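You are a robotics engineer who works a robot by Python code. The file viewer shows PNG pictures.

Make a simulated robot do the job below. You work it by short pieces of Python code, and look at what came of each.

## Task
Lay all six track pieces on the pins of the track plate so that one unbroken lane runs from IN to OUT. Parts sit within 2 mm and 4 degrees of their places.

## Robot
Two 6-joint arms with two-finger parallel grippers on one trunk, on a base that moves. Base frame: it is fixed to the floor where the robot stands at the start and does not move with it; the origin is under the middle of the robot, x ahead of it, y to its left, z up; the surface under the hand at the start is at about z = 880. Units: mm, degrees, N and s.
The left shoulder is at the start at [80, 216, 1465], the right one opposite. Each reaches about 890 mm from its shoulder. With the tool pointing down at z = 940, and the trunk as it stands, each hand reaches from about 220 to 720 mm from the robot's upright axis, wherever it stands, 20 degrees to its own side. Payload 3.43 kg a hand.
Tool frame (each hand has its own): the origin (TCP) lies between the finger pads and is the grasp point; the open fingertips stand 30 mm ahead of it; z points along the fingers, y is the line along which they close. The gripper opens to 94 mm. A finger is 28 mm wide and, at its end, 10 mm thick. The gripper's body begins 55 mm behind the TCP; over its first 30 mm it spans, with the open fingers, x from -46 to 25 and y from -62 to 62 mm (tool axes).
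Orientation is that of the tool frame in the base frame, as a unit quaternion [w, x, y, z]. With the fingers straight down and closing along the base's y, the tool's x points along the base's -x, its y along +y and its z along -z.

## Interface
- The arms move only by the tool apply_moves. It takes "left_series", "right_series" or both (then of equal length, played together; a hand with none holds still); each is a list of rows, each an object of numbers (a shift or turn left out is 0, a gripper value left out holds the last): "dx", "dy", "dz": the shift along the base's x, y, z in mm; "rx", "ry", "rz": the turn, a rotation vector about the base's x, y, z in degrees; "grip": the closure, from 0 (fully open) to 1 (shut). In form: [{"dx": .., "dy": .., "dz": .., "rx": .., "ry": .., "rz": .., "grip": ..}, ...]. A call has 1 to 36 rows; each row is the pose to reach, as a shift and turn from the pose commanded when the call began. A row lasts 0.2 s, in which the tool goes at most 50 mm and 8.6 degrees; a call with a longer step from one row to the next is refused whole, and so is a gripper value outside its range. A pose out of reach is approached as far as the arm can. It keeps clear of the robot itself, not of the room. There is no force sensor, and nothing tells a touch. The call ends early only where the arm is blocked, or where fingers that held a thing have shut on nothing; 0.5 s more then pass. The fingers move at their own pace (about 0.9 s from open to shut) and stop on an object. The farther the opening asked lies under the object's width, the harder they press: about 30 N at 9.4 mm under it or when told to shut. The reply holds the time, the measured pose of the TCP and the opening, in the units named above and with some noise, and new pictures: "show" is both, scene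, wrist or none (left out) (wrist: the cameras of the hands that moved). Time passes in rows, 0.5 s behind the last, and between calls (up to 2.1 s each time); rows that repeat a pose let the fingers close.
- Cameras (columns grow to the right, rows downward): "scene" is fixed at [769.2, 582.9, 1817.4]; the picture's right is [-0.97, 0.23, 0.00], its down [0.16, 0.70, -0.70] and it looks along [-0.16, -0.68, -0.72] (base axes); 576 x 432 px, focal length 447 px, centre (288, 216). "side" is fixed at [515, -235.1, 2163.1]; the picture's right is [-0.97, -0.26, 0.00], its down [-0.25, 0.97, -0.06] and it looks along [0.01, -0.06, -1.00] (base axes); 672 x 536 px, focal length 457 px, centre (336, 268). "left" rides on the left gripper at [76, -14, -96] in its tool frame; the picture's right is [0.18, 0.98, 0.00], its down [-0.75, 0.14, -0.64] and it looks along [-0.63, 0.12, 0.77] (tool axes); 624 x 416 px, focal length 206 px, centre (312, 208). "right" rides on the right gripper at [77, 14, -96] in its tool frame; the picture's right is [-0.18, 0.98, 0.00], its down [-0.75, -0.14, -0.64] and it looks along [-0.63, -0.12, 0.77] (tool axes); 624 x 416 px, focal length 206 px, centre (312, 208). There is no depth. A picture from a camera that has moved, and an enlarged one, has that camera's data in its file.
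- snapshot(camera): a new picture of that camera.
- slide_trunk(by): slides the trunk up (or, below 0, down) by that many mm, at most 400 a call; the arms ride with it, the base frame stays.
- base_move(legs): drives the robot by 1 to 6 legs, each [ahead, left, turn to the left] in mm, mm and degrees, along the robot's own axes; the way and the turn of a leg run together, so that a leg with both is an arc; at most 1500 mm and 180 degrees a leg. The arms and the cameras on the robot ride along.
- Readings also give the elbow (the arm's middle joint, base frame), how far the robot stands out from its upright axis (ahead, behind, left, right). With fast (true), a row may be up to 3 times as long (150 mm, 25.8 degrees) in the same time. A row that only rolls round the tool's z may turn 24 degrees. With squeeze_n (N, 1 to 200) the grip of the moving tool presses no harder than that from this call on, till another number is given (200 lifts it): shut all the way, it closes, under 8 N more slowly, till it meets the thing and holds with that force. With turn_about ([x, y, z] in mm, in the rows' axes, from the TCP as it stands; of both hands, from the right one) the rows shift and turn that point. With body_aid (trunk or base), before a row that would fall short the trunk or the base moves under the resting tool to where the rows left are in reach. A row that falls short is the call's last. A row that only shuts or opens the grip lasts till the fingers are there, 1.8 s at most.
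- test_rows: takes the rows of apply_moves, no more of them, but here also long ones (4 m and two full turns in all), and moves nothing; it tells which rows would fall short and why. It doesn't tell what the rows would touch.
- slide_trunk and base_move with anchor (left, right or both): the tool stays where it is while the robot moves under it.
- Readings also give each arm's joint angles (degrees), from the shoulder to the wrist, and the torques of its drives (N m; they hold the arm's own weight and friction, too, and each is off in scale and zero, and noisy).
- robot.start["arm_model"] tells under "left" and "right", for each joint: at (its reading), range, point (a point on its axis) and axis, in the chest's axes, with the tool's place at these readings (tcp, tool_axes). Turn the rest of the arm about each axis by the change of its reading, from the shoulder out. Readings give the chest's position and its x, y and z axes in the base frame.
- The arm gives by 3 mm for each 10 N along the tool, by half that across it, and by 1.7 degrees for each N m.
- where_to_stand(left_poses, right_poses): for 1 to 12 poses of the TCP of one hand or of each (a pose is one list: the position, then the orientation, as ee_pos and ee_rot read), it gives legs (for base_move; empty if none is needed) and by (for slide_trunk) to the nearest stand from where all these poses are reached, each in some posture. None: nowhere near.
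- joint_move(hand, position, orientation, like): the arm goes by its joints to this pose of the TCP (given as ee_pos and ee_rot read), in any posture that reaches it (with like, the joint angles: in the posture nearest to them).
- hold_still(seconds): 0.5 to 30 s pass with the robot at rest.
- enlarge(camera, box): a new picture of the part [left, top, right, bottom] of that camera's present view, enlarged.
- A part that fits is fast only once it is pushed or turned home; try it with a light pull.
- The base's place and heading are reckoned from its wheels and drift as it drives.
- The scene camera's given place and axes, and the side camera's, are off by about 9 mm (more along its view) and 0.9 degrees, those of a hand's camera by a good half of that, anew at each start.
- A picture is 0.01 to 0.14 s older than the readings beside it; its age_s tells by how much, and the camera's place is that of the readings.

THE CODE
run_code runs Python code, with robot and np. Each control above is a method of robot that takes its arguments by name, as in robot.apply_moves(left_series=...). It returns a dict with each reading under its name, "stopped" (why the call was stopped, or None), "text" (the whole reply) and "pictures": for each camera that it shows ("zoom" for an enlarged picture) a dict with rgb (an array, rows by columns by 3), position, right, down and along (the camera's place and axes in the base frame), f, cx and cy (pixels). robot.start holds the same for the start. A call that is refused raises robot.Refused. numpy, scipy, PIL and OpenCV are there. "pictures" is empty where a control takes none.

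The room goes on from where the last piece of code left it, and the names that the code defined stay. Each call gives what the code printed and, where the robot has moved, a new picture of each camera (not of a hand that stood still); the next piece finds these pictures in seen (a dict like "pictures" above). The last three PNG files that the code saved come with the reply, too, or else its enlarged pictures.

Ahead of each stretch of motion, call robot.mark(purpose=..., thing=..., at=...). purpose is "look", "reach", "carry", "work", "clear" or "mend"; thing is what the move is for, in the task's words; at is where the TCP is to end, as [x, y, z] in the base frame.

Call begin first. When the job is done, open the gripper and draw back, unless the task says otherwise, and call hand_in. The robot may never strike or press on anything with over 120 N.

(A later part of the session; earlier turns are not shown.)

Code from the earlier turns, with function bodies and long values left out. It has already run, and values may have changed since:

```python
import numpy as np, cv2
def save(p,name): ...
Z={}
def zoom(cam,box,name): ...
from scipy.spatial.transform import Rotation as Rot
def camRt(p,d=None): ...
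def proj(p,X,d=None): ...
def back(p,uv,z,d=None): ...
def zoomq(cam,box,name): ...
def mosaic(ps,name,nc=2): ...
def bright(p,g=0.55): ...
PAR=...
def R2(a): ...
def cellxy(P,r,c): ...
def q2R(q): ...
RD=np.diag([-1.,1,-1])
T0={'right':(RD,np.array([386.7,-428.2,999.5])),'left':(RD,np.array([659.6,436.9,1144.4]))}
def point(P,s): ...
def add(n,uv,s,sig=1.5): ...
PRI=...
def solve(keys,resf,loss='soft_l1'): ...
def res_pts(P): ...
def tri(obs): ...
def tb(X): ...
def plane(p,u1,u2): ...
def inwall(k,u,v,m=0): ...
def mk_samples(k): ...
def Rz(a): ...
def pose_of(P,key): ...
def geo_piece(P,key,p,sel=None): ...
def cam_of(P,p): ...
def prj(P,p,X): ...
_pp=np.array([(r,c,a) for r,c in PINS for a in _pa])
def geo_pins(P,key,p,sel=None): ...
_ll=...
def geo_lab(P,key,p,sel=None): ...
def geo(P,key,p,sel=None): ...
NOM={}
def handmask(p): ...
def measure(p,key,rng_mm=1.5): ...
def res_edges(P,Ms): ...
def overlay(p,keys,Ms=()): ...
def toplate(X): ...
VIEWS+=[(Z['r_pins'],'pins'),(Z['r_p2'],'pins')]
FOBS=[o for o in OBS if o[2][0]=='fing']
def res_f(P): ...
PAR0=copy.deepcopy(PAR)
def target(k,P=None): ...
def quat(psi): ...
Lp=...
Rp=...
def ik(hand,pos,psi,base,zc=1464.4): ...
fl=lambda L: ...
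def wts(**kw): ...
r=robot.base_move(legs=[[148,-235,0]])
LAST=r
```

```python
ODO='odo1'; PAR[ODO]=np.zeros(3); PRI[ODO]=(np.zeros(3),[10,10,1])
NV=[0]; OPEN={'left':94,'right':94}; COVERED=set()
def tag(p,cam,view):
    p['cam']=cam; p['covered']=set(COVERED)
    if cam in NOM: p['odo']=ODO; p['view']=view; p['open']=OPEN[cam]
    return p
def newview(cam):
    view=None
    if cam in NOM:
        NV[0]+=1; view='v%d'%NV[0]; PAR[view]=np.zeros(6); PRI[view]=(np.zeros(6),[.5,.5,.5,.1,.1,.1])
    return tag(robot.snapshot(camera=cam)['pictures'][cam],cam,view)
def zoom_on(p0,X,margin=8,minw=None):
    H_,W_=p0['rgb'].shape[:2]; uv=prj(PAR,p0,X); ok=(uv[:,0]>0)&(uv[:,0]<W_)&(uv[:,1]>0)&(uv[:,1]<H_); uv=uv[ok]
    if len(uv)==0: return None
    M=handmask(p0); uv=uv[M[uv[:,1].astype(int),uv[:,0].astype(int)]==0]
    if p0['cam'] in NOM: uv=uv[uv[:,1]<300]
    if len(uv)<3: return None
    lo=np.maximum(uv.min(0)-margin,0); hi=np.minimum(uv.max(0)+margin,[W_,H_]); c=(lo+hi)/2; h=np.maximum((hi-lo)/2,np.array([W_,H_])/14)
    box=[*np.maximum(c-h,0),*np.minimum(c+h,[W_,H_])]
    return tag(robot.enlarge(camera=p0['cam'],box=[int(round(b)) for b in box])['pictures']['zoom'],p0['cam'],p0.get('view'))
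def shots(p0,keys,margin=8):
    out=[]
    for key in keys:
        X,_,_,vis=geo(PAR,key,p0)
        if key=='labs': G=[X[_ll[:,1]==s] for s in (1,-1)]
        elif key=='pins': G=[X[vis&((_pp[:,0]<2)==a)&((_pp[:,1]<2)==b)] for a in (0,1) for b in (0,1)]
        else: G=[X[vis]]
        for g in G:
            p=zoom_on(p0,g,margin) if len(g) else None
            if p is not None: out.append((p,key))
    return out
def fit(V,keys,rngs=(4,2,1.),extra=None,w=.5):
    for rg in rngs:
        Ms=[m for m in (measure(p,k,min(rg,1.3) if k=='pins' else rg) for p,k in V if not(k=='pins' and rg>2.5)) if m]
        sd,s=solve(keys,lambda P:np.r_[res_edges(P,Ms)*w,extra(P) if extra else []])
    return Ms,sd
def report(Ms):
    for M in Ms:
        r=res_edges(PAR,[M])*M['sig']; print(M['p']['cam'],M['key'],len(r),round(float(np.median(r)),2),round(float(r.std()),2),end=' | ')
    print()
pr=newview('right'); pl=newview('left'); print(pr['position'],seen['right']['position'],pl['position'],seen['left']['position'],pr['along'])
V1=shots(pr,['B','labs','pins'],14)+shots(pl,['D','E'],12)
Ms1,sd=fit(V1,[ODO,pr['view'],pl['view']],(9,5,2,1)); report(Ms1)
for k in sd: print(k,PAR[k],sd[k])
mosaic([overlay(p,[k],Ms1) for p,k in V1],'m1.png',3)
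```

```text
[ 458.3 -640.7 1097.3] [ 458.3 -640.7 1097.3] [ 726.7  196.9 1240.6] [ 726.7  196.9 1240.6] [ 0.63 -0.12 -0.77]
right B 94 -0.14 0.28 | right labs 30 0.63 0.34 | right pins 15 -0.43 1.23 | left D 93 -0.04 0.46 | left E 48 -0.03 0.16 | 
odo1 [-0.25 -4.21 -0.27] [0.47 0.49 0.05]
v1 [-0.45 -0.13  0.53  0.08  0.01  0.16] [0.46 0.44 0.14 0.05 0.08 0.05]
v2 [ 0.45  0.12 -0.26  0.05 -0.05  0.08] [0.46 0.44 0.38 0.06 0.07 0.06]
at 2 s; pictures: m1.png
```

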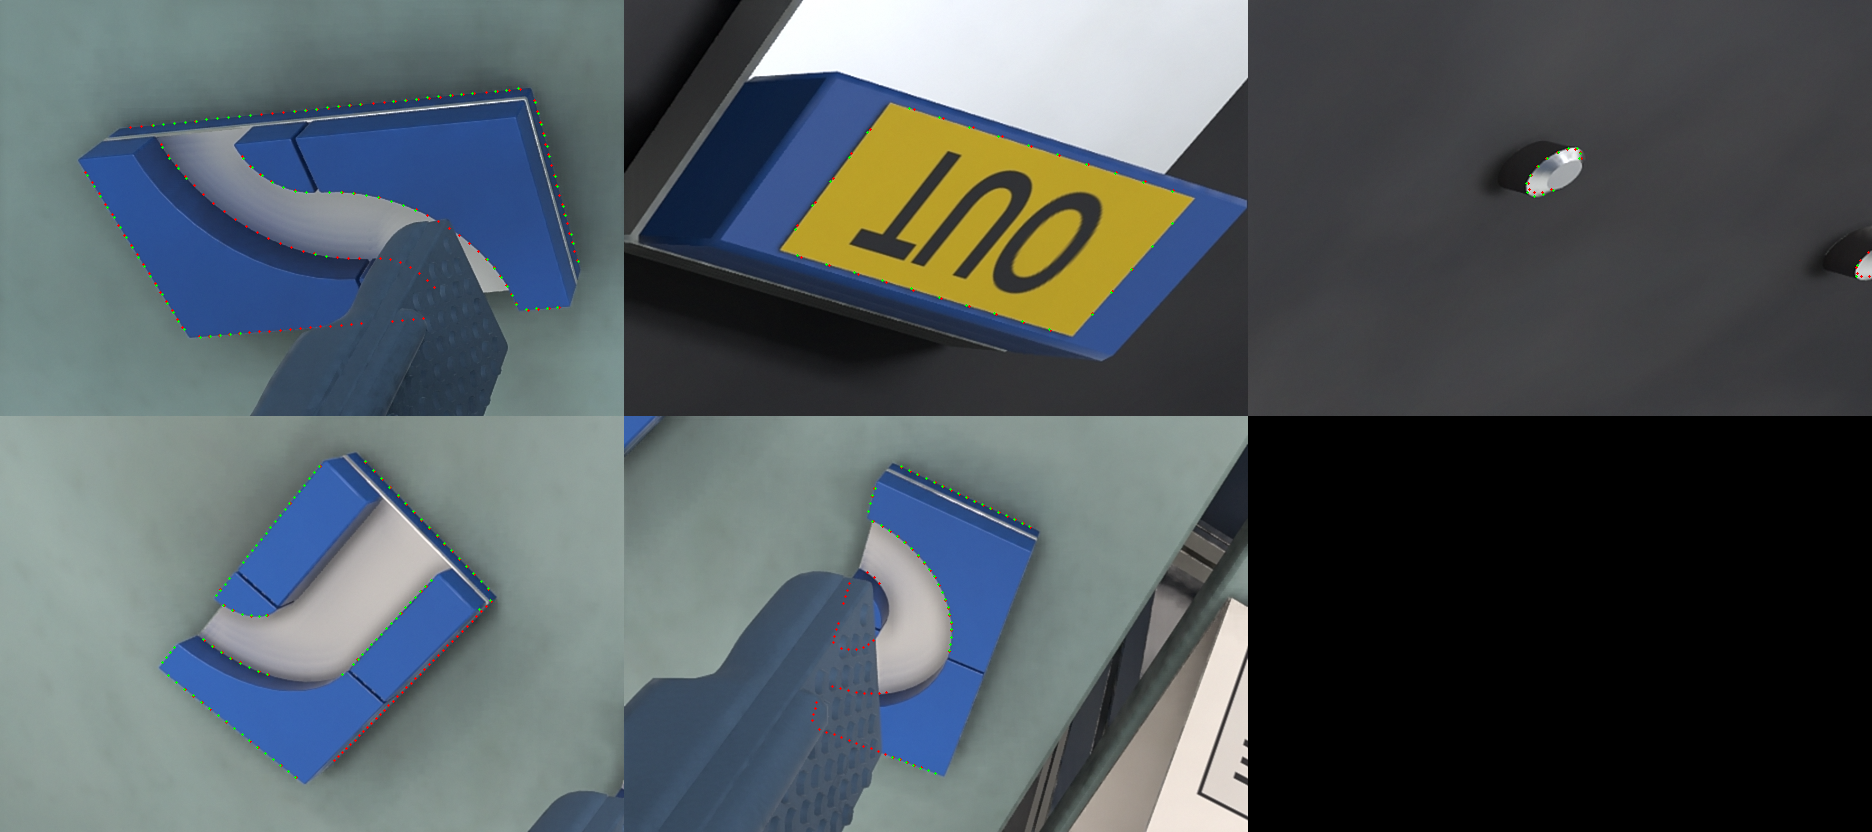

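```python
O_=np.array([500.,-300,0])
def w2r(pos,psi):
    e=PAR[ODO]; return Rz(-e[2])@(np.array(pos,float)-O_-[e[0],e[1],0])+O_,psi-e[2]
def r2w(pos,psi):
    e=PAR[ODO]; return Rz(e[2])@(np.array(pos,float)-O_)+O_+[e[0],e[1],0],psi+e[2]
def wrap(a): return (a+180)%360-180
def yaw_tilt(R):
    M=R@RD.T; psi=np.degrees(np.arctan2(M[1,0]-M[0,1],M[0,0]+M[1,1])); return psi,np.degrees(Rot.from_matrix(M@Rz(-psi)).as_rotvec())[:2]
CMD={h:np.array([*LAST[h+'_ee_pos'],yaw_tilt(q2R(LAST[h+'_ee_rot']))[0]]) for h in ('left','right')}
GRIP={'left':0.,'right':0.}
def gval(w): return float(np.clip(1-w/94.,0,1))
def plan(start,wps,rad=25,vmax=46,wmax=8.2,a0=9,aend=7):
    # rounded polyline in (x,y,z,yaw), timed with eased ends
    W=[np.array(start,float)]+[np.array(w,float) for w in wps]; sc=np.array([1,1,1,vmax/wmax])
    ln=lambda d:max(np.linalg.norm(d[:3]),abs(d[3])*sc[3])
    pts=[W[0]]
    for i in range(1,len(W)-1):
        a,b,c=W[i-1:i+2]; la,lc=ln(b-a),ln(c-b)
        fa=min(rad/la,1 if i==1 else .5) if la>1e-6 else 0; fc=min(rad/lc,1 if i==len(W)-2 else .5) if lc>1e-6 else 0
        p,q=b+(a-b)*fa,b+(c-b)*fc
        pts+=[(1-t)**2*p+2*t*(1-t)*b+t*t*q for t in np.linspace(0,1,15)]
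    pts.append(W[-1]); pts=np.array(pts); s=np.r_[0,np.cumsum([ln(d)+1e-9 for d in np.diff(pts,axis=0)])]
    for n in range(1,60):
        i=np.arange(n); v=np.minimum(vmax,np.minimum(a0*(i+1)**1.15,aend*(n-i)**1.15))
        if v.sum()>=s[-1]: break
    S=np.cumsum(v)/v.sum()*s[-1]
    return np.stack([np.interp(S,s,pts[:,j]) for j in range(4)],1)
def mkrows(h,path,grips=None):
    rows=[]
    for i,p in enumerate(path):
        d=p-CMD[h]; row=dict(dx=round(float(d[0]),2),dy=round(float(d[1]),2),dz=round(float(d[2]),2),rz=round(float(wrap(d[3])),3))
        if grips is not None and grips[i] is not None: row['grip']=round(float(grips[i]),4)
        rows.append(row)
    return rows
def go(h,path,grips=None,**kw):
    global LAST
    rows=mkrows(h,path,grips)
    t=robot.test_rows(**{h+'_series':rows})['text']
    if 'every row is in reach' not in t: print('NOT MOVED',t); raise RuntimeError(t)
    r=robot.apply_moves(**{h+'_series':rows},**kw); LAST=r
    CMD[h]=np.array(path[-1],float); OPEN[h]=r[h+'_gripper_width']
    psi,tl=yaw_tilt(q2R(r[h+'_ee_rot']))
    print('t',r['time_s'],'rows',len(rows),'stopped',r['stopped'],'cmd',CMD[h],'err',np.r_[r[h+'_ee_pos']-CMD[h][:3],wrap(psi-CMD[h][3])],'tilt',tl,'open',OPEN[h]); print('  q',r[h+'_joint angles'],'tq',r[h+'_joint torques'],'chest',r['chest position'])
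    if r['stopped']: print(r['text']); raise RuntimeError('stopped')
    return r
def W4(x,y,z,psi):
    p,a=w2r([x,y,z],psi); return np.array([*p,a])
print(CMD)
T=W4(*PAR['B'][:2],946,PAR['B'][2])
robot.mark(purpose='reach',thing='track piece (S-bend)',at=[float(x) for x in (*T[:2],917)])
path=plan(CMD['right'],[T],a0=14,aend=12); n=len(path)
go('right',path,[None]*(n//2)+[gval(72)]*(n-n//2))
pr=newview('right'); V2=shots(pr,['B','labs','pins'],14)
Ms2,sd=fit(V2,[pr['view']],(5,2,1)); report(Ms2); print(PAR[pr['view']])
mosaic([overlay(p,[k],Ms2) for p,k in V2],'m1.png',3)
```

```text
{'left': array([ 803.2 ,  210.4 , 1144.5 ,    0.34]), 'right': array([ 534.2 , -656.7 , 1000.8 ,    0.11])}
t 5.5 rows 14 stopped None cmd [ 557.13 -770.59  946.    -95.1 ] err [ 1.57 -0.81 -1.5  -0.  ] tilt [-0.01 -0.16] open 71.8
  q [44.8, 17.4, 0.0, 82.6, 0.1, -100.0, 50.5] tq [0.45, 13.5, 0.73, 8.12, -0.07, -0.14, -0.03] chest [146.1, -231.4, 1464.9]
Traceback (most recent call last):
  File "code8", line 43, in solve
    s=least_squares(f,x0,x_scale='jac',diff_step=None); P=unp(s.x); PAR.update(P)
  File "code8", line 40, in f
    P=unp(x); r=resf(P)
                ~~~~^^^
  File "code19", line 35, in <lambda>
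    sd,s=solve(keys,lambda P:np.r_[res_edges(P,Ms)*w,extra(P) if extra else []])
                                   ~~~~~~~~~^^^^^^
  File "code13", line 122, in res_edges
    def res_edges(P,Ms): return np.concatenate([((prj(P,M['p'],geo(P,M['key'],M['p'],M['sel'])[0])-M['uv'])*M['N']).sum(1)/M['sig'] for M in Ms])
                                ~~~~~~~~~~~~~~^^^^^^^^^^^^^^^^^^^^^^^^^^^^^^^^^^^^^^^^^^^^^^^^^^^^^^^^^^^^^^^^^^^^^^^^^^^^^^^^^^^^^^^^^^^^^^^^^^^
ValueError: need at least one array to concatenate
at 5 s; pictures: scene, right, left, side, 097_zoom.png
```

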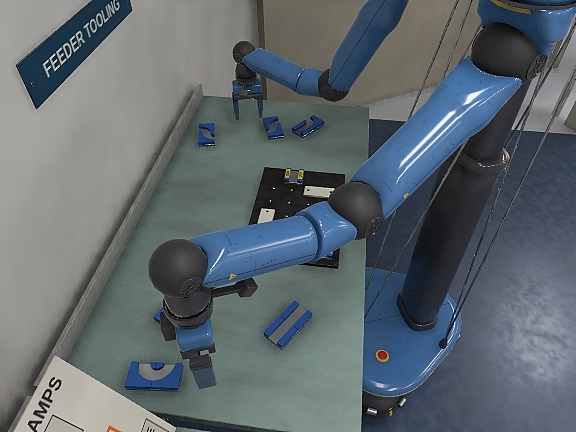

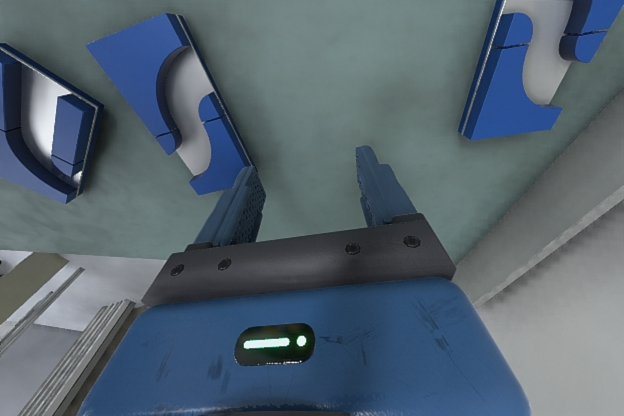

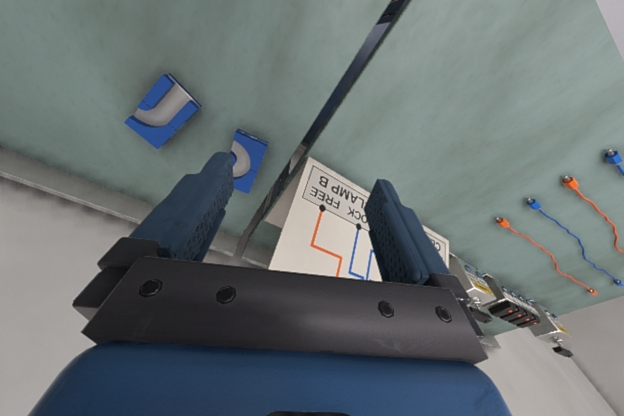

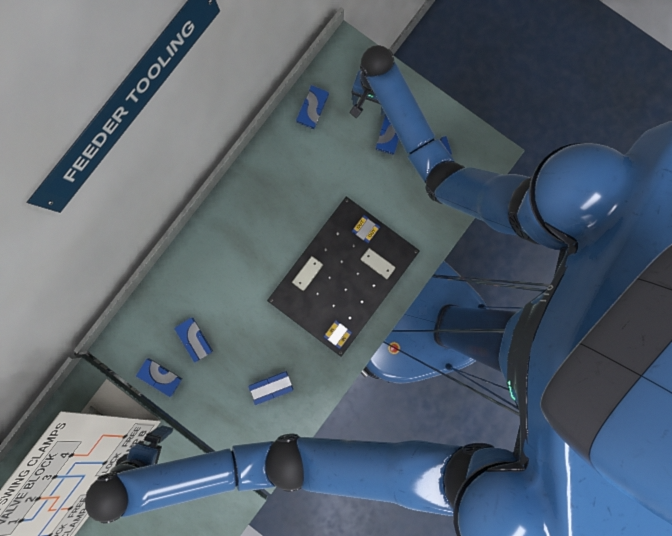

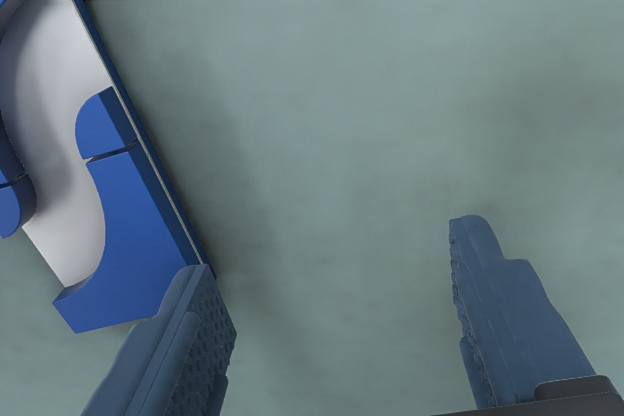

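```python
def bk(p,uv,z):
    R,t=cam_of(PAR,p); uv=np.atleast_2d(uv).astype(float)
    D=np.c_[(uv[:,0]-p['cx'])/p['f'],(uv[:,1]-p['cy'])/p['f'],np.ones(len(uv))]@R.T
    return t+D*((z-t[2])/D[:,2])[:,None]
V2=shots(pr,['A','C'],14)
Ms2,sd=fit(V2,[pr['view']],(5,2,1)); report(Ms2); print('view',PAR[pr['view']])
c1=bk(pr,[(86,45),(197,195)],895.9); c2=bk(pr,[(181,16)],877.1); print(c1,c2,np.linalg.norm(c1[0]-c1[1]))
u=c1[1]-c1[0]; PAR['B2']=np.array([*((c1[1]+c2[0])/2)[:2],np.degrees(np.arctan2(u[1],u[0]))]); print(PAR['B2'])
sc_=newview('scene'); sd_=newview('side')
V2b=shots(pr,['B2'],14)+shots(sc_,['B2','A','C'])+shots(sd_,['A'])
Ms2b,sd=fit(V2b,['B2'],(5,2,1)); report(Ms2b); print(PAR['B2'],sd)
mosaic([overlay(p,[k],Ms2+Ms2b) for p,k in V2+V2b],'m1.png',3)
```

```text
right A 74 0.37 1.22 | right C 41 0.11 0.93 | 
view [ 2.12 -0.18 -1.06 -0.   -0.39  0.64]
[[ 458.56 -671.77  895.9 ]
 [ 454.74 -780.24  895.9 ]] [[ 510.6  -672.73  877.1 ]] 108.54519814688805
[ 482.67 -726.48  -92.02]
right B2 82 0.72 0.9 | scene B2 37 -1.3 1.43 | scene A 103 0.04 0.45 | scene C 143 0.04 0.4 | side A 82 -0.05 0.28 | 
[ 483.48 -726.35  -90.97] {'B2': array([0.09, 0.19, 0.17])}
at 5 s; pictures: none, as the robot has not moved
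```

```python
for h in ('left','right'):
    PAR['v0'+h]=np.zeros(6); PRI['v0'+h]=(np.zeros(6),[.5,.5,.5,.1,.1,.1])
for n,p in Z.items():
    if p['cam'] in NOM: p['view']='v0'+p['cam']
# finger points are now expressed against the camera's own nominal mount
PAR['mleft']=np.array([76,-14,-96.]); PAR['mright']=np.array([77,14,-96.]); 
for h in NOM: PRI['m'+h]=(PAR['m'+h].copy(),[.3,.3,.3])
def cam_in_tool(P,h):
    R=NOM[h][0]; d=P[h]; return R@Rot.from_rotvec(np.radians(d[3:6])).as_matrix(),P['m'+h]+R@d[:3]
def res_f(P):
    out=[]
    for n,uv,s,sig in FOBS:
        p=Z[n]
        if p['cam'] in NOM:
            R,t=cam_in_tool(P,p['cam']); Y=(np.array([s[2]*P['fw'][0],s[3],P['fw'][1]])-t)@R
            out.append((np.array([p['cx'],p['cy']])+p['f']*Y[:2]/Y[2]-uv)/sig)
        else: out.append((prj(P,p,point(P,s))[0]-uv)/sig/1.5)
    return np.concatenate(out)
ALLV=VIEWS+V1+V2+V2b
MsA,sd=fit(ALLV,list(PAR),(1.5,1.),extra=res_f)
for k in PAR: print(k,PAR[k],sd[k])
report(MsA[-12:]); print(res_f(PAR)*2)
mosaic([overlay(p,[k],MsA) for p,k in V2+V2b[:3]],'m2.png',3)
print(pr['position'],pr['right'],pr['along'])
```

```text
side [ 6.96  1.36 -3.28  0.32 -0.26  0.19] [1.39 1.27 1.22 0.05 0.06 0.07]
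scene [11.17  4.99 10.34  0.04  0.73  0.91] [1.29 0.76 1.16 0.02 0.05 0.05]
left [ 4.42 -4.59  6.08  0.3   0.22 -0.05] [0.44 0.61 0.76 0.11 0.1  0.08]
right [ 3.99  5.06 -5.63  0.36 -0.14  0.28] [0.33 0.57 0.68 0.08 0.07 0.07]
plate [ 508.01 -296.59  -22.27] [0.53 0.48 0.07]
pitch [55.97] [0.06]
zpin [896.41] [0.88]
ztab [878.16] [0.86]
H [18.78] [0.17]
LW [110.54  54.86] [0.19 0.12]
fw [13.61 29.96] [0.17 0.67]
A [ 715.38 -741.61  -97.67] [0.74 0.79 0.1 ]
B [ 554.19 -774.67  -95.29] [0.73 0.73 0.1 ]
C [ 359.32 -700.82 -148.59] [0.68 0.66 0.12]
D [866.3  -19.07 -43.75] [0.84 0.62 0.09]
E [930.41 104.18 163.67] [0.95 0.66 0.1 ]
F [ 624.11   53.8  -144.45] [0.75 0.52 0.1 ]
dim [110.8   54.26   8.22  12.88   0.09] [0.2  0.14 0.14 0.05 0.21]
pin [2.8 2. ] [0.03 0.2 ]
lab [ 20.22 140.03   6.32  20.06 909.77] [0.04 0.14 0.03 0.05 0.85]
odo1 [-0.43 -4.47 -0.14] [0.65 0.67 0.07]
v1 [-0.49 -0.24  0.66 -0.04  0.06 -0.12] [0.43 0.42 0.31 0.07 0.08 0.06]
v2 [ 0.32  0.04 -0.08  0.03 -0.04  0.02] [0.48 0.47 0.44 0.08 0.08 0.08]
v3 [ 0.17  0.19 -0.54  0.   -0.24  0.26] [0.44 0.43 0.3  0.09 0.07 0.07]
B2 [ 482.59 -725.96  -91.09] [0.7  0.69 0.16]
v0left [-0.32  0.03  0.02 -0.02  0.06 -0.02] [0.48 0.46 0.46 0.08 0.08 0.08]
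v0right [ 0.23 -0.07  0.11 -0.2  -0.02 -0.2 ] [0.45 0.45 0.3  0.06 0.08 0.07]
mleft [ 76.03 -13.98 -95.98] [0.3  0.3  0.29]
mright [ 76.8   14.09 -95.97] [0.26 0.26 0.29]
right B 109 -0.1 0.26 | right labs 30 0.34 0.5 | right pins 17 -0.26 1.16 | left D 92 -0.07 0.5 | left E 48 0.02 0.16 | right A 74 -0.29 0.52 | right C 42 1.33 1.22 | right B2 104 0.38 1.01 | scene B2 66 -0.7 1.25 | scene A 115 0.1 0.63 | scene C 142 0.09 0.22 | side A 83 0.03 0.33 | 
[ 1.22  0.18  0.77  1.19  0.    1.59 -0.84 -2.81  0.01 -0.63  0.39  2.97  0.27 -1.12 -0.53 -0.29  3.11 -0.37  0.37 -1.44]
[ 579.2 -697.4 1040.9] [ 0.96 -0.27  0.  ] [-0.17 -0.62 -0.77]
at 5 s; pictures: m2.png
```

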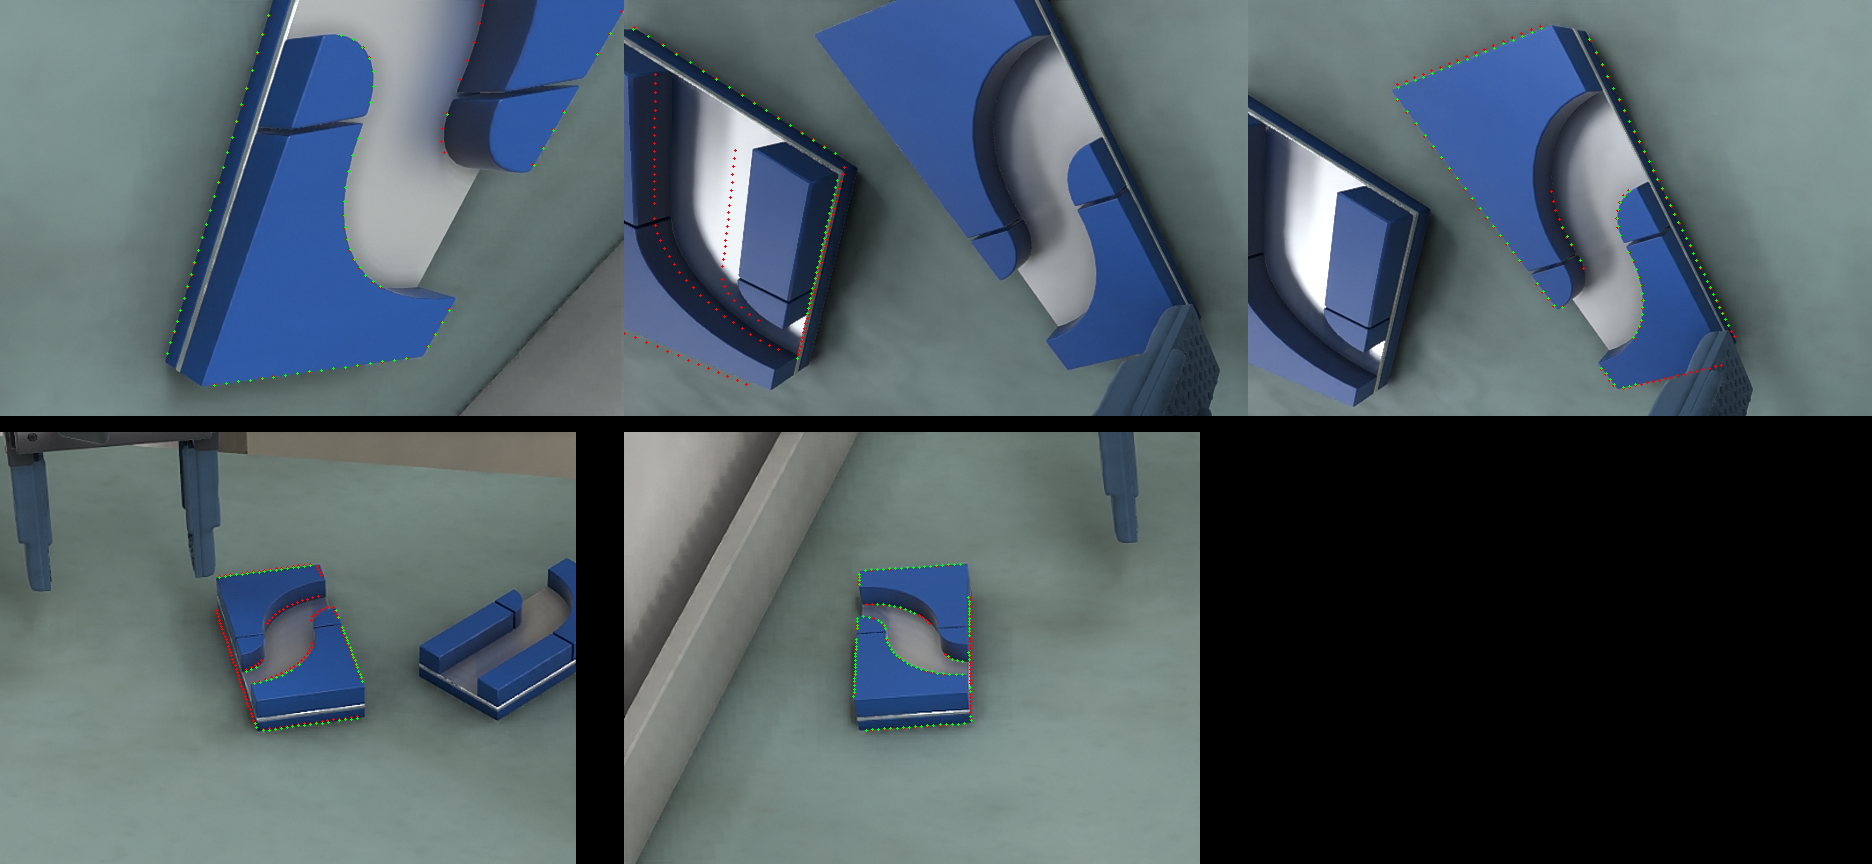

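View /workdir/runs/start0/m2.png

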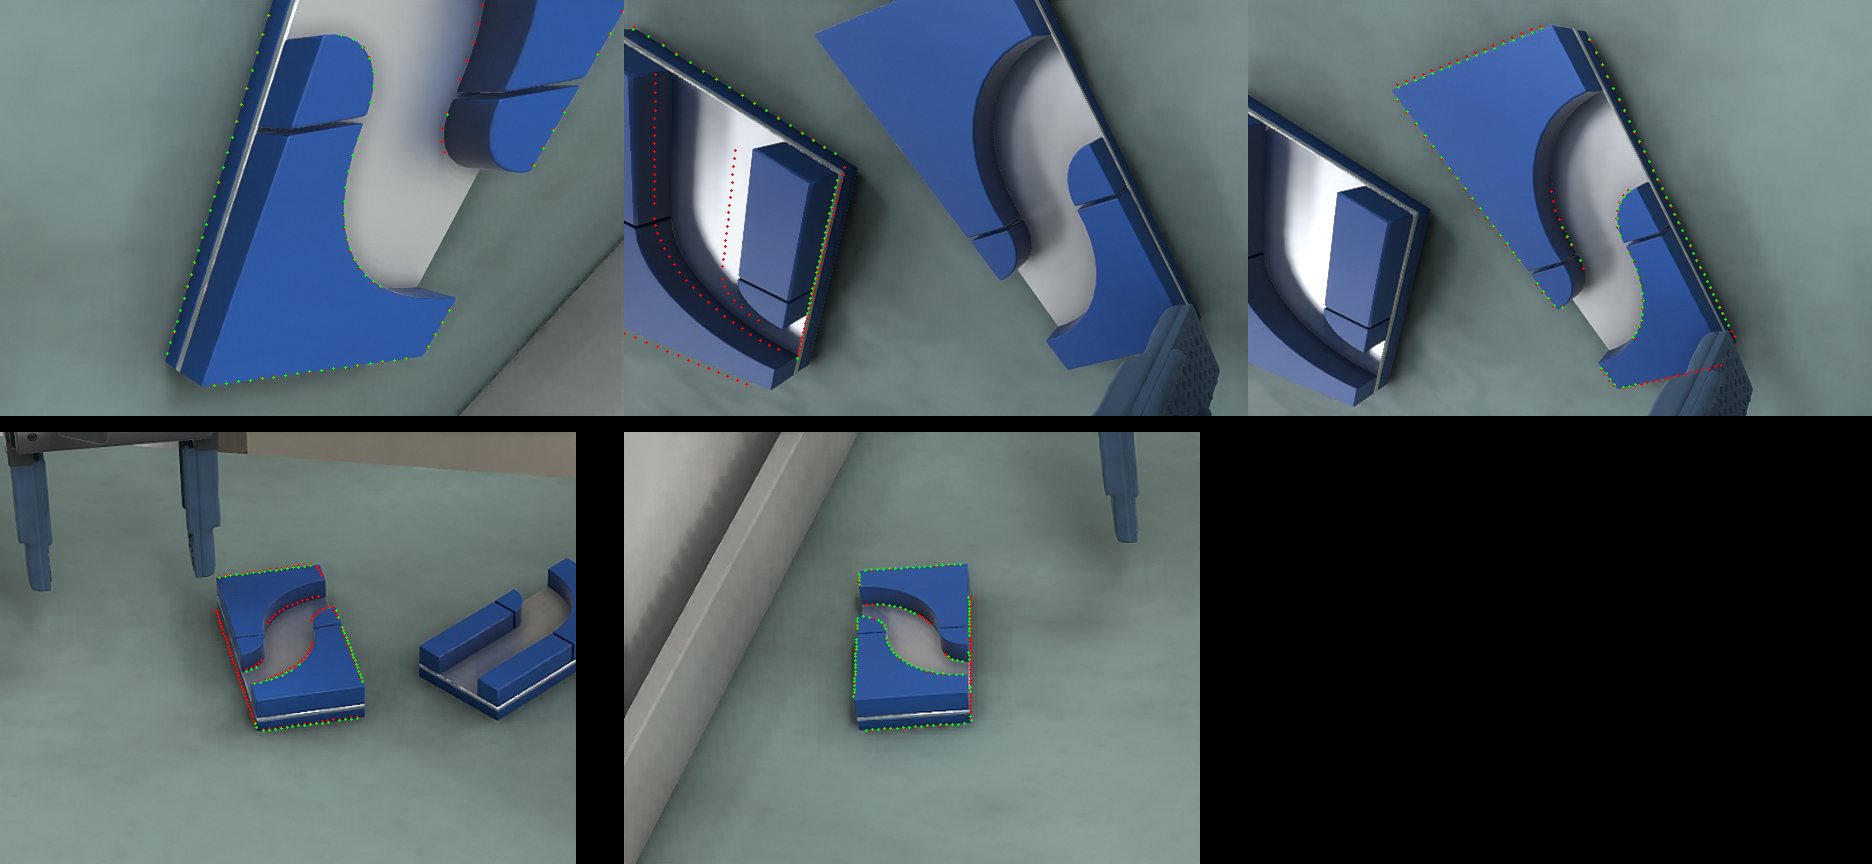

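```python
for k in PAR0: PAR[k]=PAR0[k].copy()
PAR['odo1a']=np.array([-0.25,-4.21,-0.27]); PRI['odo1a']=PRI['odo1']
for p,k in V1: p['odo']='odo1a'
for k in ('v0left','v0right','v3'): PAR[k]=np.zeros(6)
Ms_,sd=fit(V2b[1:2],['B2'],(6,4,2,1)); report(Ms_); print(PAR['B2'])
pC=V2[1][0]; pA=V2[0][0]
def ex(P):
    o=[(pC,(233,167),('pc','C',(-1,1),0)),(pC,(146,389),('pc','C',(1,1),1)),(pC,(190,35),('pc','B2',(-1,-1),1)),(pC,(443,370),('pc','B2',(1,-1),1)),(pA,(204,386),('pc','A',(1,-1),1)),(pA,(423,356),('pc','A',(1,1),1))]
    return np.concatenate([(prj(P,p,point(P,s))[0]-uv)/1.5 for p,uv,s in o])
print(ex(PAR)*1.5)
PRI['v3']=(np.zeros(6),[5,5,5,1,1,1])
sd,s=solve(['v3'],ex); print(PAR['v3'],sd,ex(PAR)*1.5)
Ms_,sd=fit(V2+V2b[:1],['v3'],(2,1)); report(Ms_); print(PAR['v3'],PAR['odo1'])
mosaic([overlay(p,[k],Ms_) for p,k in V2+V2b[:2]],'m3.png',2)
```

```text
scene B2 96 -0.03 0.2 | 
[ 482.3  -724.83  -91.79]
[  4.13  -5.88   2.51  -1.61   0.89 -12.2    3.52  -3.54   9.69  -6.1   15.29  -7.16]
[ 1.85  1.19  0.33  0.06 -0.15  0.05] {'v3': array([0.96, 1.2 , 0.47, 0.4 , 0.17, 0.09])} [ 2.    0.05  0.41  2.16 -0.86 -3.18  0.46  0.23 -1.72  0.46  0.44 -0.02]
right A 75 0.12 0.21 | right C 49 0.05 0.36 | right B2 105 -0.0 0.31 | 
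[ 2.63  2.1   0.14 -0.22  0.02  0.  ] [-0.43 -4.47 -0.14]
at 5 s; pictures: m3.png
```

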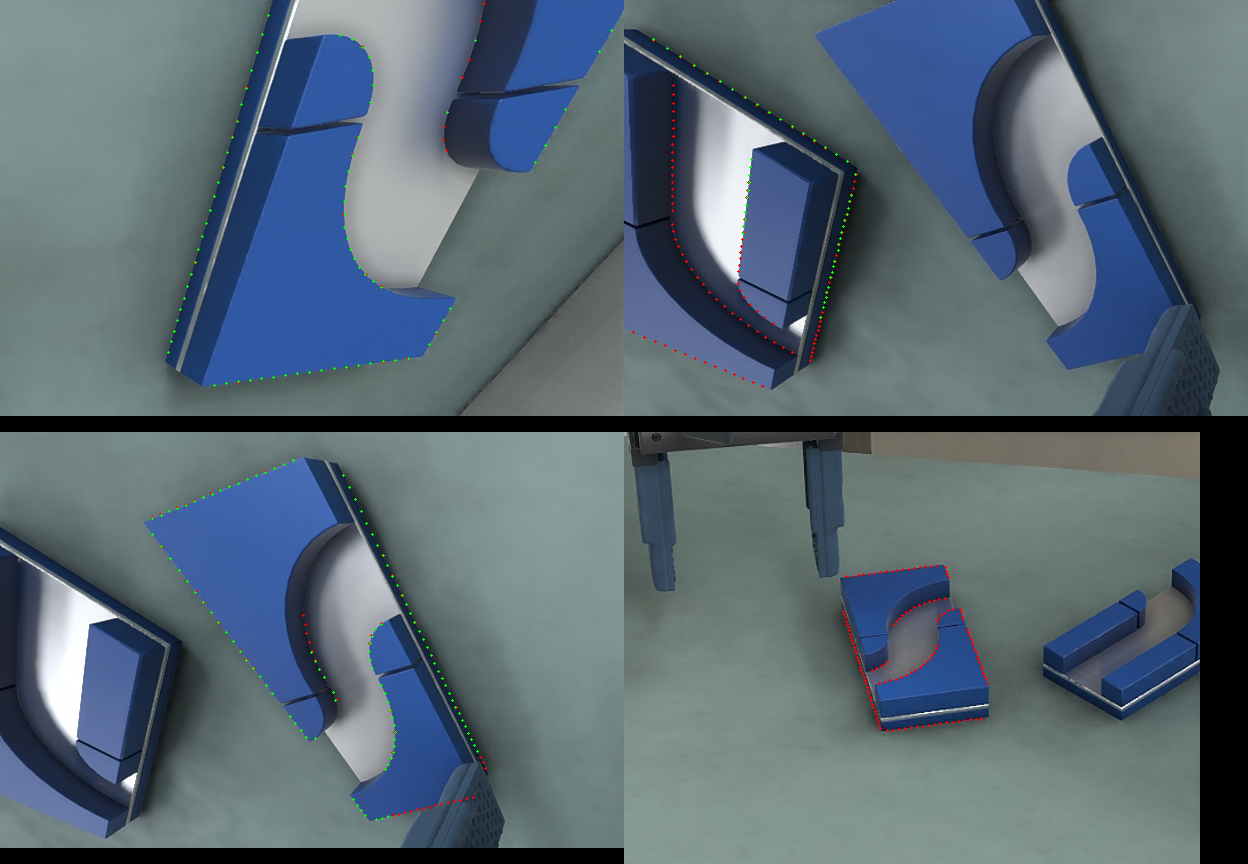

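```python
PAR['odo1']=np.array([1.2,-2.6,0.]); PAR['v3'][:2]=0; PRI['v3']=PRI['v2']
pl=newview('left'); print(pl['position'],pl['along'],LAST['left_ee_pos'],LAST['chest axes'])
V3=shots(pl,['D','E'],12); PRI[pl['view']]=(np.zeros(6),[4,4,.5,.1,.1,.2])
Ms_,sd=fit(V3,[pl['view']],(6,4,2,1)); report(Ms_); print(PAR[pl['view']]); PRI[pl['view']]=PRI['v2']
ALLV=VIEWS+V1+V2+V2b+V3
MsA,sd=fit(ALLV,list(PAR),(1.5,1.),extra=res_f)
for k in PAR: print(k,PAR[k],sd[k])
report(MsA[-14:]); print(res_f(PAR)*2)
def tool_of(p,P=None):
    P=P or PAR; R,t=cam_of(P,p); Rc,tc=cam_in_tool(P,p['cam']); Rt=R@Rc.T; return Rt,t-Rt@tc
def tool_given(p):
    R,t=camRt(p); Rt=R@NOM[p['cam']][0].T; return Rt,t-Rt@PAR['m'+p['cam']]
Rt,tt=tool_of(pr); print('tool world',tt,yaw_tilt(Rt),'given',tool_given(pr)[1],yaw_tilt(tool_given(pr)[0]),'cmd',CMD['right'],LAST['right_ee_pos'])
print(prj(PAR,V2b[1][0],np.array([tt+Rt@[sx*13.6,sy*35.9,30] for sx in (1,-1) for sy in (1,-1)])))
```

```text
[ 729.4  193.6 1240.3] [ 0.63  0.12 -0.77] [806.0, 206.7, 1144.5] [[1.0, 0.0036, -0.0001], [-0.0036, 1.0, 0.0], [0.0001, 0.0, 1.0]]
left D 93 -0.02 0.36 | left E 51 -0.02 0.17 | 
[ 1.18 -2.66  0.01 -0.03  0.   -0.06]
side [ 4.99  0.3  -4.09  0.27 -0.18  0.27] [1.38 1.27 1.15 0.05 0.06 0.06]
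scene [9.48 5.18 9.41 0.03 0.8  0.95] [1.25 0.76 1.09 0.02 0.05 0.05]
left [ 4.34 -4.68  5.99  0.27  0.27 -0.08] [0.42 0.61 0.75 0.1  0.09 0.07]
right [ 4.47  4.88 -5.64  0.27 -0.36  0.33] [0.36 0.57 0.71 0.08 0.07 0.07]
plate [ 508.16 -296.4   -22.34] [0.54 0.49 0.07]
pitch [56.01] [0.05]
zpin [895.9] [0.88]
ztab [877.67] [0.86]
H [18.72] [0.17]
LW [111.08  54.88] [0.17 0.12]
fw [13.61 29.95] [0.17 0.67]
A [ 715.03 -741.8   -97.8 ] [0.75 0.76 0.1 ]
B [ 553.72 -774.74  -95.38] [0.75 0.72 0.1 ]
C [ 358.97 -700.76 -148.76] [0.69 0.67 0.11]
D [867.02 -19.   -43.78] [0.81 0.62 0.08]
E [931.35 104.14 163.63] [0.91 0.66 0.1 ]
F [ 624.92   54.15 -144.54] [0.73 0.52 0.1 ]
dim [110.59  54.47   8.23  12.88   0.02] [0.19 0.14 0.14 0.05 0.21]
pin [2.8 2. ] [0.03 0.2 ]
lab [ 20.24 140.14   6.32  20.07 909.28] [0.04 0.13 0.03 0.05 0.85]
odo1 [ 0.56 -3.32 -0.2 ] [0.78 0.78 0.08]
v1 [-0.28 -0.32  0.35  0.03  0.03  0.06] [0.48 0.46 0.3  0.07 0.09 0.07]
v2 [ 0.28  0.3  -0.12  0.09 -0.05  0.04] [0.48 0.46 0.42 0.07 0.08 0.07]
v3 [ 0.12  0.27  0.03 -0.02  0.02 -0.06] [0.48 0.46 0.3  0.09 0.07 0.08]
B2 [ 481.34 -724.5   -91.77] [0.71 0.68 0.14]
v0left [-0.21  0.09  0.04  0.02  0.04 -0.05] [0.47 0.46 0.45 0.07 0.08 0.07]
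v0right [ 0.12 -0.18 -0.11 -0.05  0.05 -0.1 ] [0.44 0.45 0.3  0.06 0.08 0.07]
mleft [ 76.01 -14.   -95.97] [0.3  0.3  0.29]
mright [ 76.81  14.18 -95.95] [0.28 0.28 0.29]
odo1a [-0.68 -4.37 -0.27] [0.67 0.68 0.07]
v4 [-0.12 -0.28  0.03 -0.08  0.03  0.01] [0.48 0.46 0.42 0.08 0.08 0.07]
right B 108 -0.16 0.22 | right labs 30 0.38 0.36 | right pins 17 -0.68 1.14 | left D 93 -0.02 0.49 | left E 48 -0.0 0.13 | right A 75 -0.03 0.33 | right C 49 0.08 0.32 | right B2 105 -0.1 0.26 | scene B2 95 -0.01 0.2 | scene A 113 0.09 0.66 | scene C 142 0.08 0.21 | side A 82 0.03 0.24 | left D 93 0.04 0.45 | left E 49 0.09 0.17 | 
[ 1.4   0.53  1.35  1.19 -0.1   0.88 -0.46 -3.44  0.11 -0.68  0.38  2.84  0.13 -0.96 -0.73 -0.29  2.75 -1.09 -0.04 -2.18]
tool world [ 557.38 -775.62  944.76] (np.float64(-95.37008465827356), array([ 0.14, -0.1 ])) given [ 558.43 -772.36  944.69] (np.float64(-95.11322877309804), array([ 0.16, -0.12])) cmd [ 557.13 -770.59  946.    -95.1 ] [558.7, -771.4, 944.5]
[[ 52.09 155.53]
 [193.1  143.11]
 [ 47.83 126.03]
 [187.21 113.9 ]]
at 5 s; pictures: 109_zoom.png, 110_zoom.png
```

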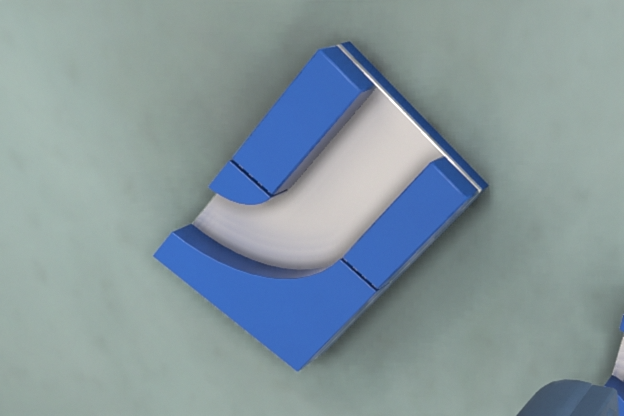

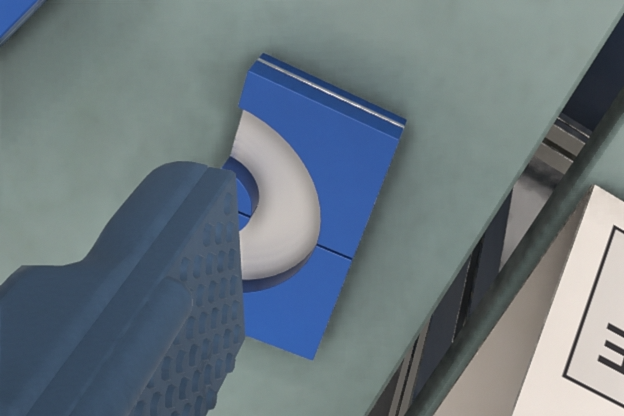

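```python
def resync(h,p,f=1.):
    Rt,t=tool_given(p); e=np.r_[t-CMD[h][:3],wrap(yaw_tilt(Rt)[0]-CMD[h][3])]; CMD[h]=CMD[h]+f*e; print('tracking err',e,'tilt',yaw_tilt(Rt)[1]); return e
resync('right',pr)
ZTOP=lambda: PAR['ztab'][0]+PAR['H'][0]
T=W4(*PAR['B2'][:2],ZTOP()+30-8,PAR['B2'][2])
robot.mark(purpose='reach',thing='track piece (S-bend)',at=[float(x) for x in T[:3]])
path=plan(CMD['right'],[T+[0,0,26,0],T],rad=20,a0=10,aend=5); print(path-T)
go('right',path)
def rel(p,key):
    Rt,tt=tool_of(p); R,t=pose_of(PAR,key); psi,tl=yaw_tilt(Rt)
    print('tool',tt,round(psi,2),tl,'| piece rel (fwd,left)',R2(-psi)@(t-tt)[:2],'yaw',round(wrap(2*(PAR[key][2]-psi))/2,2),'bite',round(t[2]+PAR['H'][0]-(tt[2]-30),2))
pr=newview('right'); resync('right',pr,0); V4=shots(pr,['B2','C','A'],14)
Ms_,sd=fit(V4,[pr['view']],(3,1.5,1)); report(Ms_); print(PAR[pr['view']]); rel(pr,'B2')
mosaic([overlay(p,[k],Ms_) for p,k in V4],'m4.png',3)
```

```text
tracking err [ 1.3  -1.78 -1.31 -0.01] tilt [ 0.16 -0.12]
[[ 68.73 -46.1   26.28  -3.19]
 [ 52.13 -34.97  26.21  -2.42]
 [ 28.33 -19.    26.12  -1.32]
 [ 10.    -6.71  25.02  -0.46]
 [  0.96  -0.65  14.38  -0.04]
 [  0.     0.     4.5    0.  ]
 [  0.     0.     0.     0.  ]]
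t 7.3 rows 7 stopped None cmd [ 482.22 -721.25  918.38  -91.57] err [ 0.98 -0.15 -0.68 -0.21] tilt [0.01 0.32] open 71.8
  q [47.2, 2.9, 0.0, 97.1, -0.2, -100.1, 44.6] tq [0.31, 8.81, 0.54, 8.31, -0.06, -0.19, -0.05] chest [146.2, -231.4, 1464.9]
tracking err [-0.11  0.43  0.76 -0.09] tilt [-0.03  0.16]
right B2 94 -0.04 0.66 | right C 65 0.09 0.27 | right A 31 0.31 0.23 | 
[ 1.15 -0.22 -0.21  0.02  0.06 -0.09]
tool [ 482.17 -724.22  918.91] -91.95 [-0.01  0.22] | piece rel (fwd,left) [ 0.31 -0.82] yaw 0.18 bite 7.47
at 7 s; pictures: scene, right, side, m4.png
```

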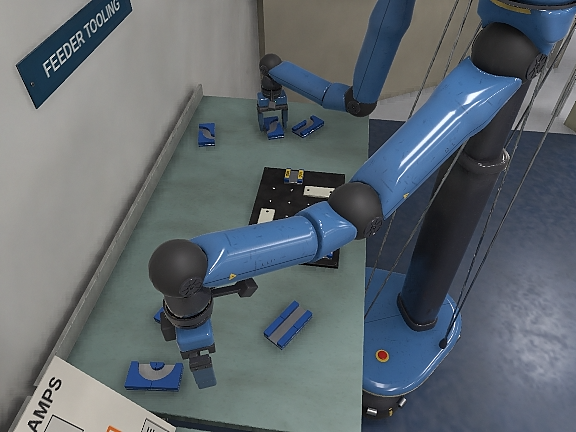

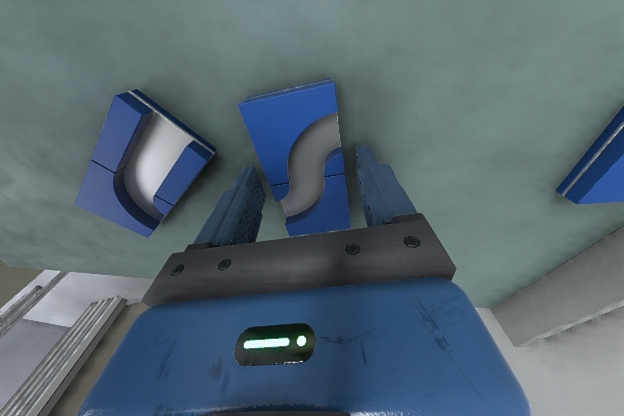

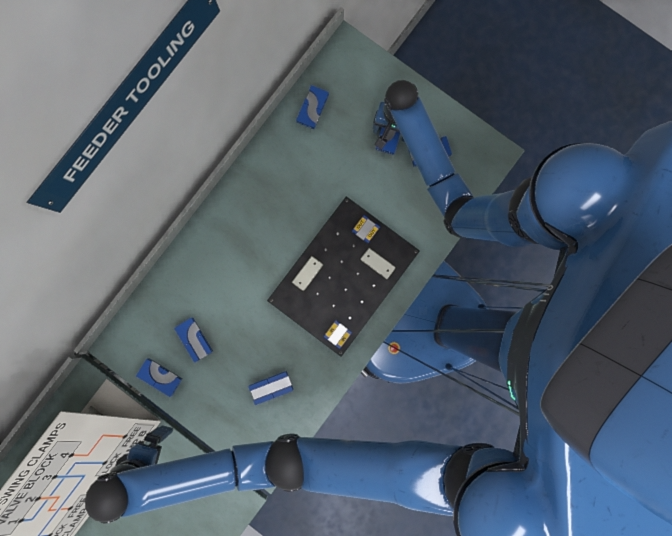

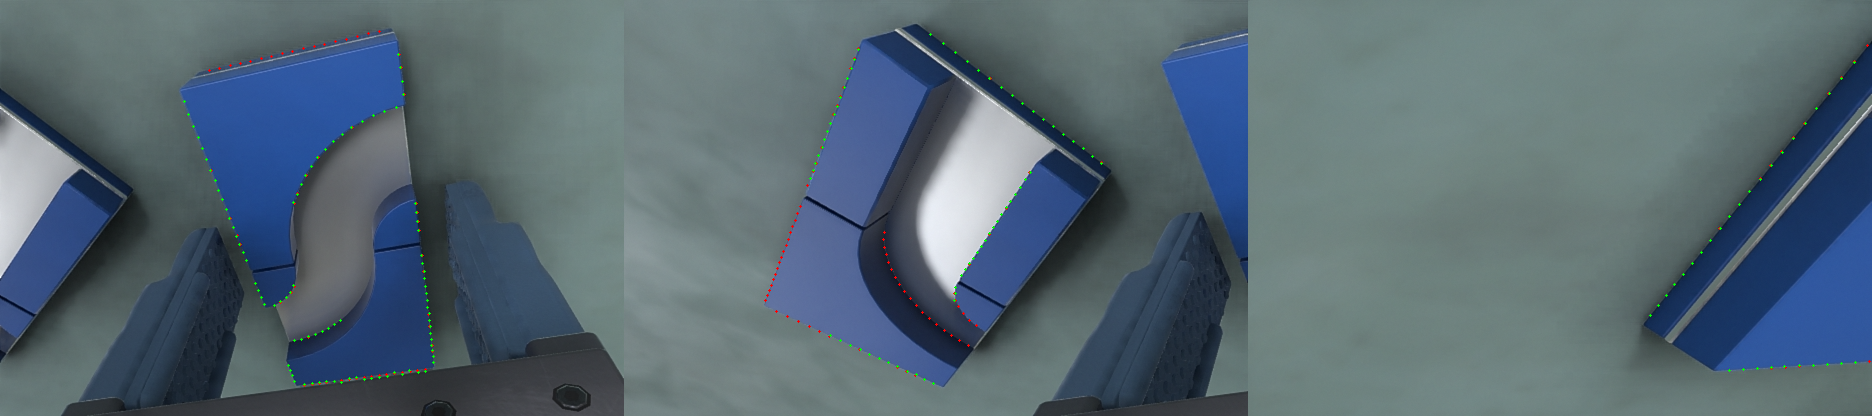

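```python
import inspect
def handmask(p):
    H_,W_=p['rgb'].shape[:2]; M=np.zeros((H_,W_),np.uint8)
    if p['cam'] not in NOM: return M
    R,t=cam_in_tool(PAR,p['cam']); w=p.get('open',94)/2
    bx=[((-46,25),(-56,56),(-80,-52.5))]
    for s in (1,-1): bx+=[((-15,15),(s*(w-1),s*(w+11)),(0,31)),((-18,18),(s*(w-1.5),s*(w+19)),(-56,14)),((-19,19),(s*(w),s*(w+23)),(-70,-35))]
    for b in bx:
        X=np.array([(x,y,z) for x in b[0] for y in b[1] for z in b[2]]); Y=(X-t)@R
        uv=np.c_[p['cx']+p['f']*Y[:,0]/Y[:,2],p['cy']+p['f']*Y[:,1]/Y[:,2]]
        cv2.fillConvexPoly(M,cv2.convexHull(uv.astype(np.int32)),1)
    return M
def boxmask(p,key,m=1.):
    R,t=pose_of(PAR,key); X=np.array([(x,y,z) for x in (-55.5-m,55.5+m) for y in (-27.5-m,27.5+m) for z in (0,19)])@R.T+t
    M=np.zeros(p['rgb'].shape[:2],np.uint8); cv2.fillConvexPoly(M,cv2.convexHull(np.clip(prj(PAR,p,X),-2e4,2e4).astype(np.int32)),1); return M
def measure(p,key,rng_mm=1.5):
    X,tg,m,vis=geo(PAR,key,p); uv=prj(PAR,p,X); T=prj(PAR,p,X+.1*tg)-uv; T/=np.linalg.norm(T,axis=1)[:,None]+1e-12
    N=np.c_[-T[:,1],T[:,0]]; sc=((prj(PAR,p,X+.1*m)-uv)*N).sum(1)*10; N*=np.sign(sc)[:,None]; sc=np.abs(sc)
    H_,W_=p['rgb'].shape[:2]
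    if '_im' not in p: p['_im']=cv2.GaussianBlur(np.asarray(p['rgb']).astype(np.float32),(0,0),.7)
    mask=handmask(p); im=p['_im']; out=[]
    vis=vis&(uv[:,0]>6)&(uv[:,0]<W_-7)&(uv[:,1]>6)&(uv[:,1]<H_-7)
    cpos=cam_of(PAR,p)[1]
    for ok_ in p.get('others',()):   # hidden by, or seen against, another piece
        if ok_==key: continue
        R,t=pose_of(PAR,ok_); a=(X+m*.8-t)@R; d=(cpos-X)@R; d/=np.linalg.norm(d,axis=1)[:,None]; d[np.abs(d)<1e-9]=1e-9
        t1=(np.array([-55.8,-27.8,0])-a)/d; t2=(np.array([55.8,27.8,19])-a)/d
        lo=np.minimum(t1,t2).max(1); hi=np.maximum(t1,t2).min(1); vis&=~((hi>lo)&(hi>0))
    for i in np.where(vis)[0]:
        if mask[int(uv[i,1]),int(uv[i,0])]: continue
        r=max(2.,rng_mm*sc[i]); s=np.arange(-r-3,r+3.01,.5); Q=uv[i]-.5+s[:,None]*N[i]
        c=cv2.remap(im,Q[None,:,0].astype(np.float32),Q[None,:,1].astype(np.float32),cv2.INTER_LINEAR,borderMode=cv2.BORDER_REPLICATE)[0]
        ci,co=c[1:-11],c[11:-1]; g=np.linalg.norm(c[7:-5]-c[5:-7],axis=1); ss=s[6:-6]
        bl=lambda c:(c[:,2]-c[:,1])/(c[:,2]+c[:,1]+10)
        if key=='pins': ok=(ci.mean(1)>co.mean(1)+30)&(co.mean(1)<95)&(bl(ci)<.1)&(bl(co)<.1)
        elif key=='labs': ok=(bl(ci)<-.25)&(bl(co)>-.1)
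        else: ok=(bl(ci)>.11)&(bl(co)<.13)&(bl(ci)-bl(co)>.08)
        if not ok.any(): continue
        j=np.argmax(g*ok)
        if j==0 or j==len(g)-1 or g[j]<g[j-1] or g[j]<g[j+1] or g[j]<6: continue
        e=ss[j]+.5*.5*(g[j-1]-g[j+1])/(g[j-1]-2*g[j]+g[j+1]-1e-9)
        out.append((i,*(uv[i]+e*N[i]),*N[i],np.hypot(.5,.2*sc[i])*(1.5 if key=='pins' else 1)))
    if not out: return None
    o=np.array(out); return dict(p=p,key=key,sel=o[:,0].astype(int),uv=o[:,1:3],N=o[:,3:5],sig=o[:,5])
def grip(h,w,**kw):
    global LAST
    r=robot.apply_moves(**{h+'_series':[dict(grip=gval(w))]},**kw); LAST=r; OPEN[h]=r[h+'_gripper_width']; print('t',r['time_s'],'open',OPEN[h],r['stopped'],r[h+'_ee_pos'],r[h+'_joint torques']); return OPEN[h]
ZSEAT=lambda: PAR['lab'][4]-0.2   # wall top of a seated piece
w=grip('right',42)
assert 50<w<57
t_=target('B'); T=W4(t_[0],t_[1],ZSEAT()+22.5+11,t_[2])
robot.mark(purpose='carry',thing='track piece (S-bend)',at=[float(x) for x in T[:3]-[0,0,11]])
s0=CMD['right']; path=plan(s0,[[*s0[:2],968,s0[3]],[*T[:2],968,T[3]],T],rad=35,a0=9,aend=5); print(path)
go('right',path)
```

```text
t 8.0 open 54.6 None [482.0, -720.0, 917.8] [0.95, 8.3, 0.83, 8.39, -0.05, -0.08, -0.08]
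[[ 482.22 -721.25  926.9   -91.57]
 [ 482.47 -719.83  945.69  -91.31]
 [ 485.89 -700.31  966.32  -87.76]
 [ 493.06 -659.33  968.    -80.29]
 [ 500.51 -616.72  968.    -72.53]
 [ 507.97 -574.1   968.    -64.77]
 [ 515.42 -531.49  968.    -57.01]
 [ 522.87 -488.88  968.    -49.25]
 [ 530.33 -446.26  968.    -41.48]
 [ 536.69 -409.9   968.    -34.86]
 [ 541.85 -380.42  968.    -29.49]
 [ 545.82 -357.71  965.96  -25.35]
 [ 548.19 -344.16  956.99  -22.89]
 [ 548.83 -340.48  947.29  -22.22]
 [ 548.9  -340.11  942.58  -22.15]]
t 11.6 rows 15 stopped None cmd [ 548.9  -340.11  942.58  -22.15] err [ 0.4  -1.19 -0.98 -0.22] tilt [-0.22  0.04] open 54.6
  q [-18.2, -2.4, 0.0, 107.2, -0.1, -104.9, 40.7] tq [0.83, 7.68, 0.53, 9.01, -0.03, -0.1, -0.08] chest [146.4, -231.3, 1464.9]
at 12 s; pictures: scene, right, side
```

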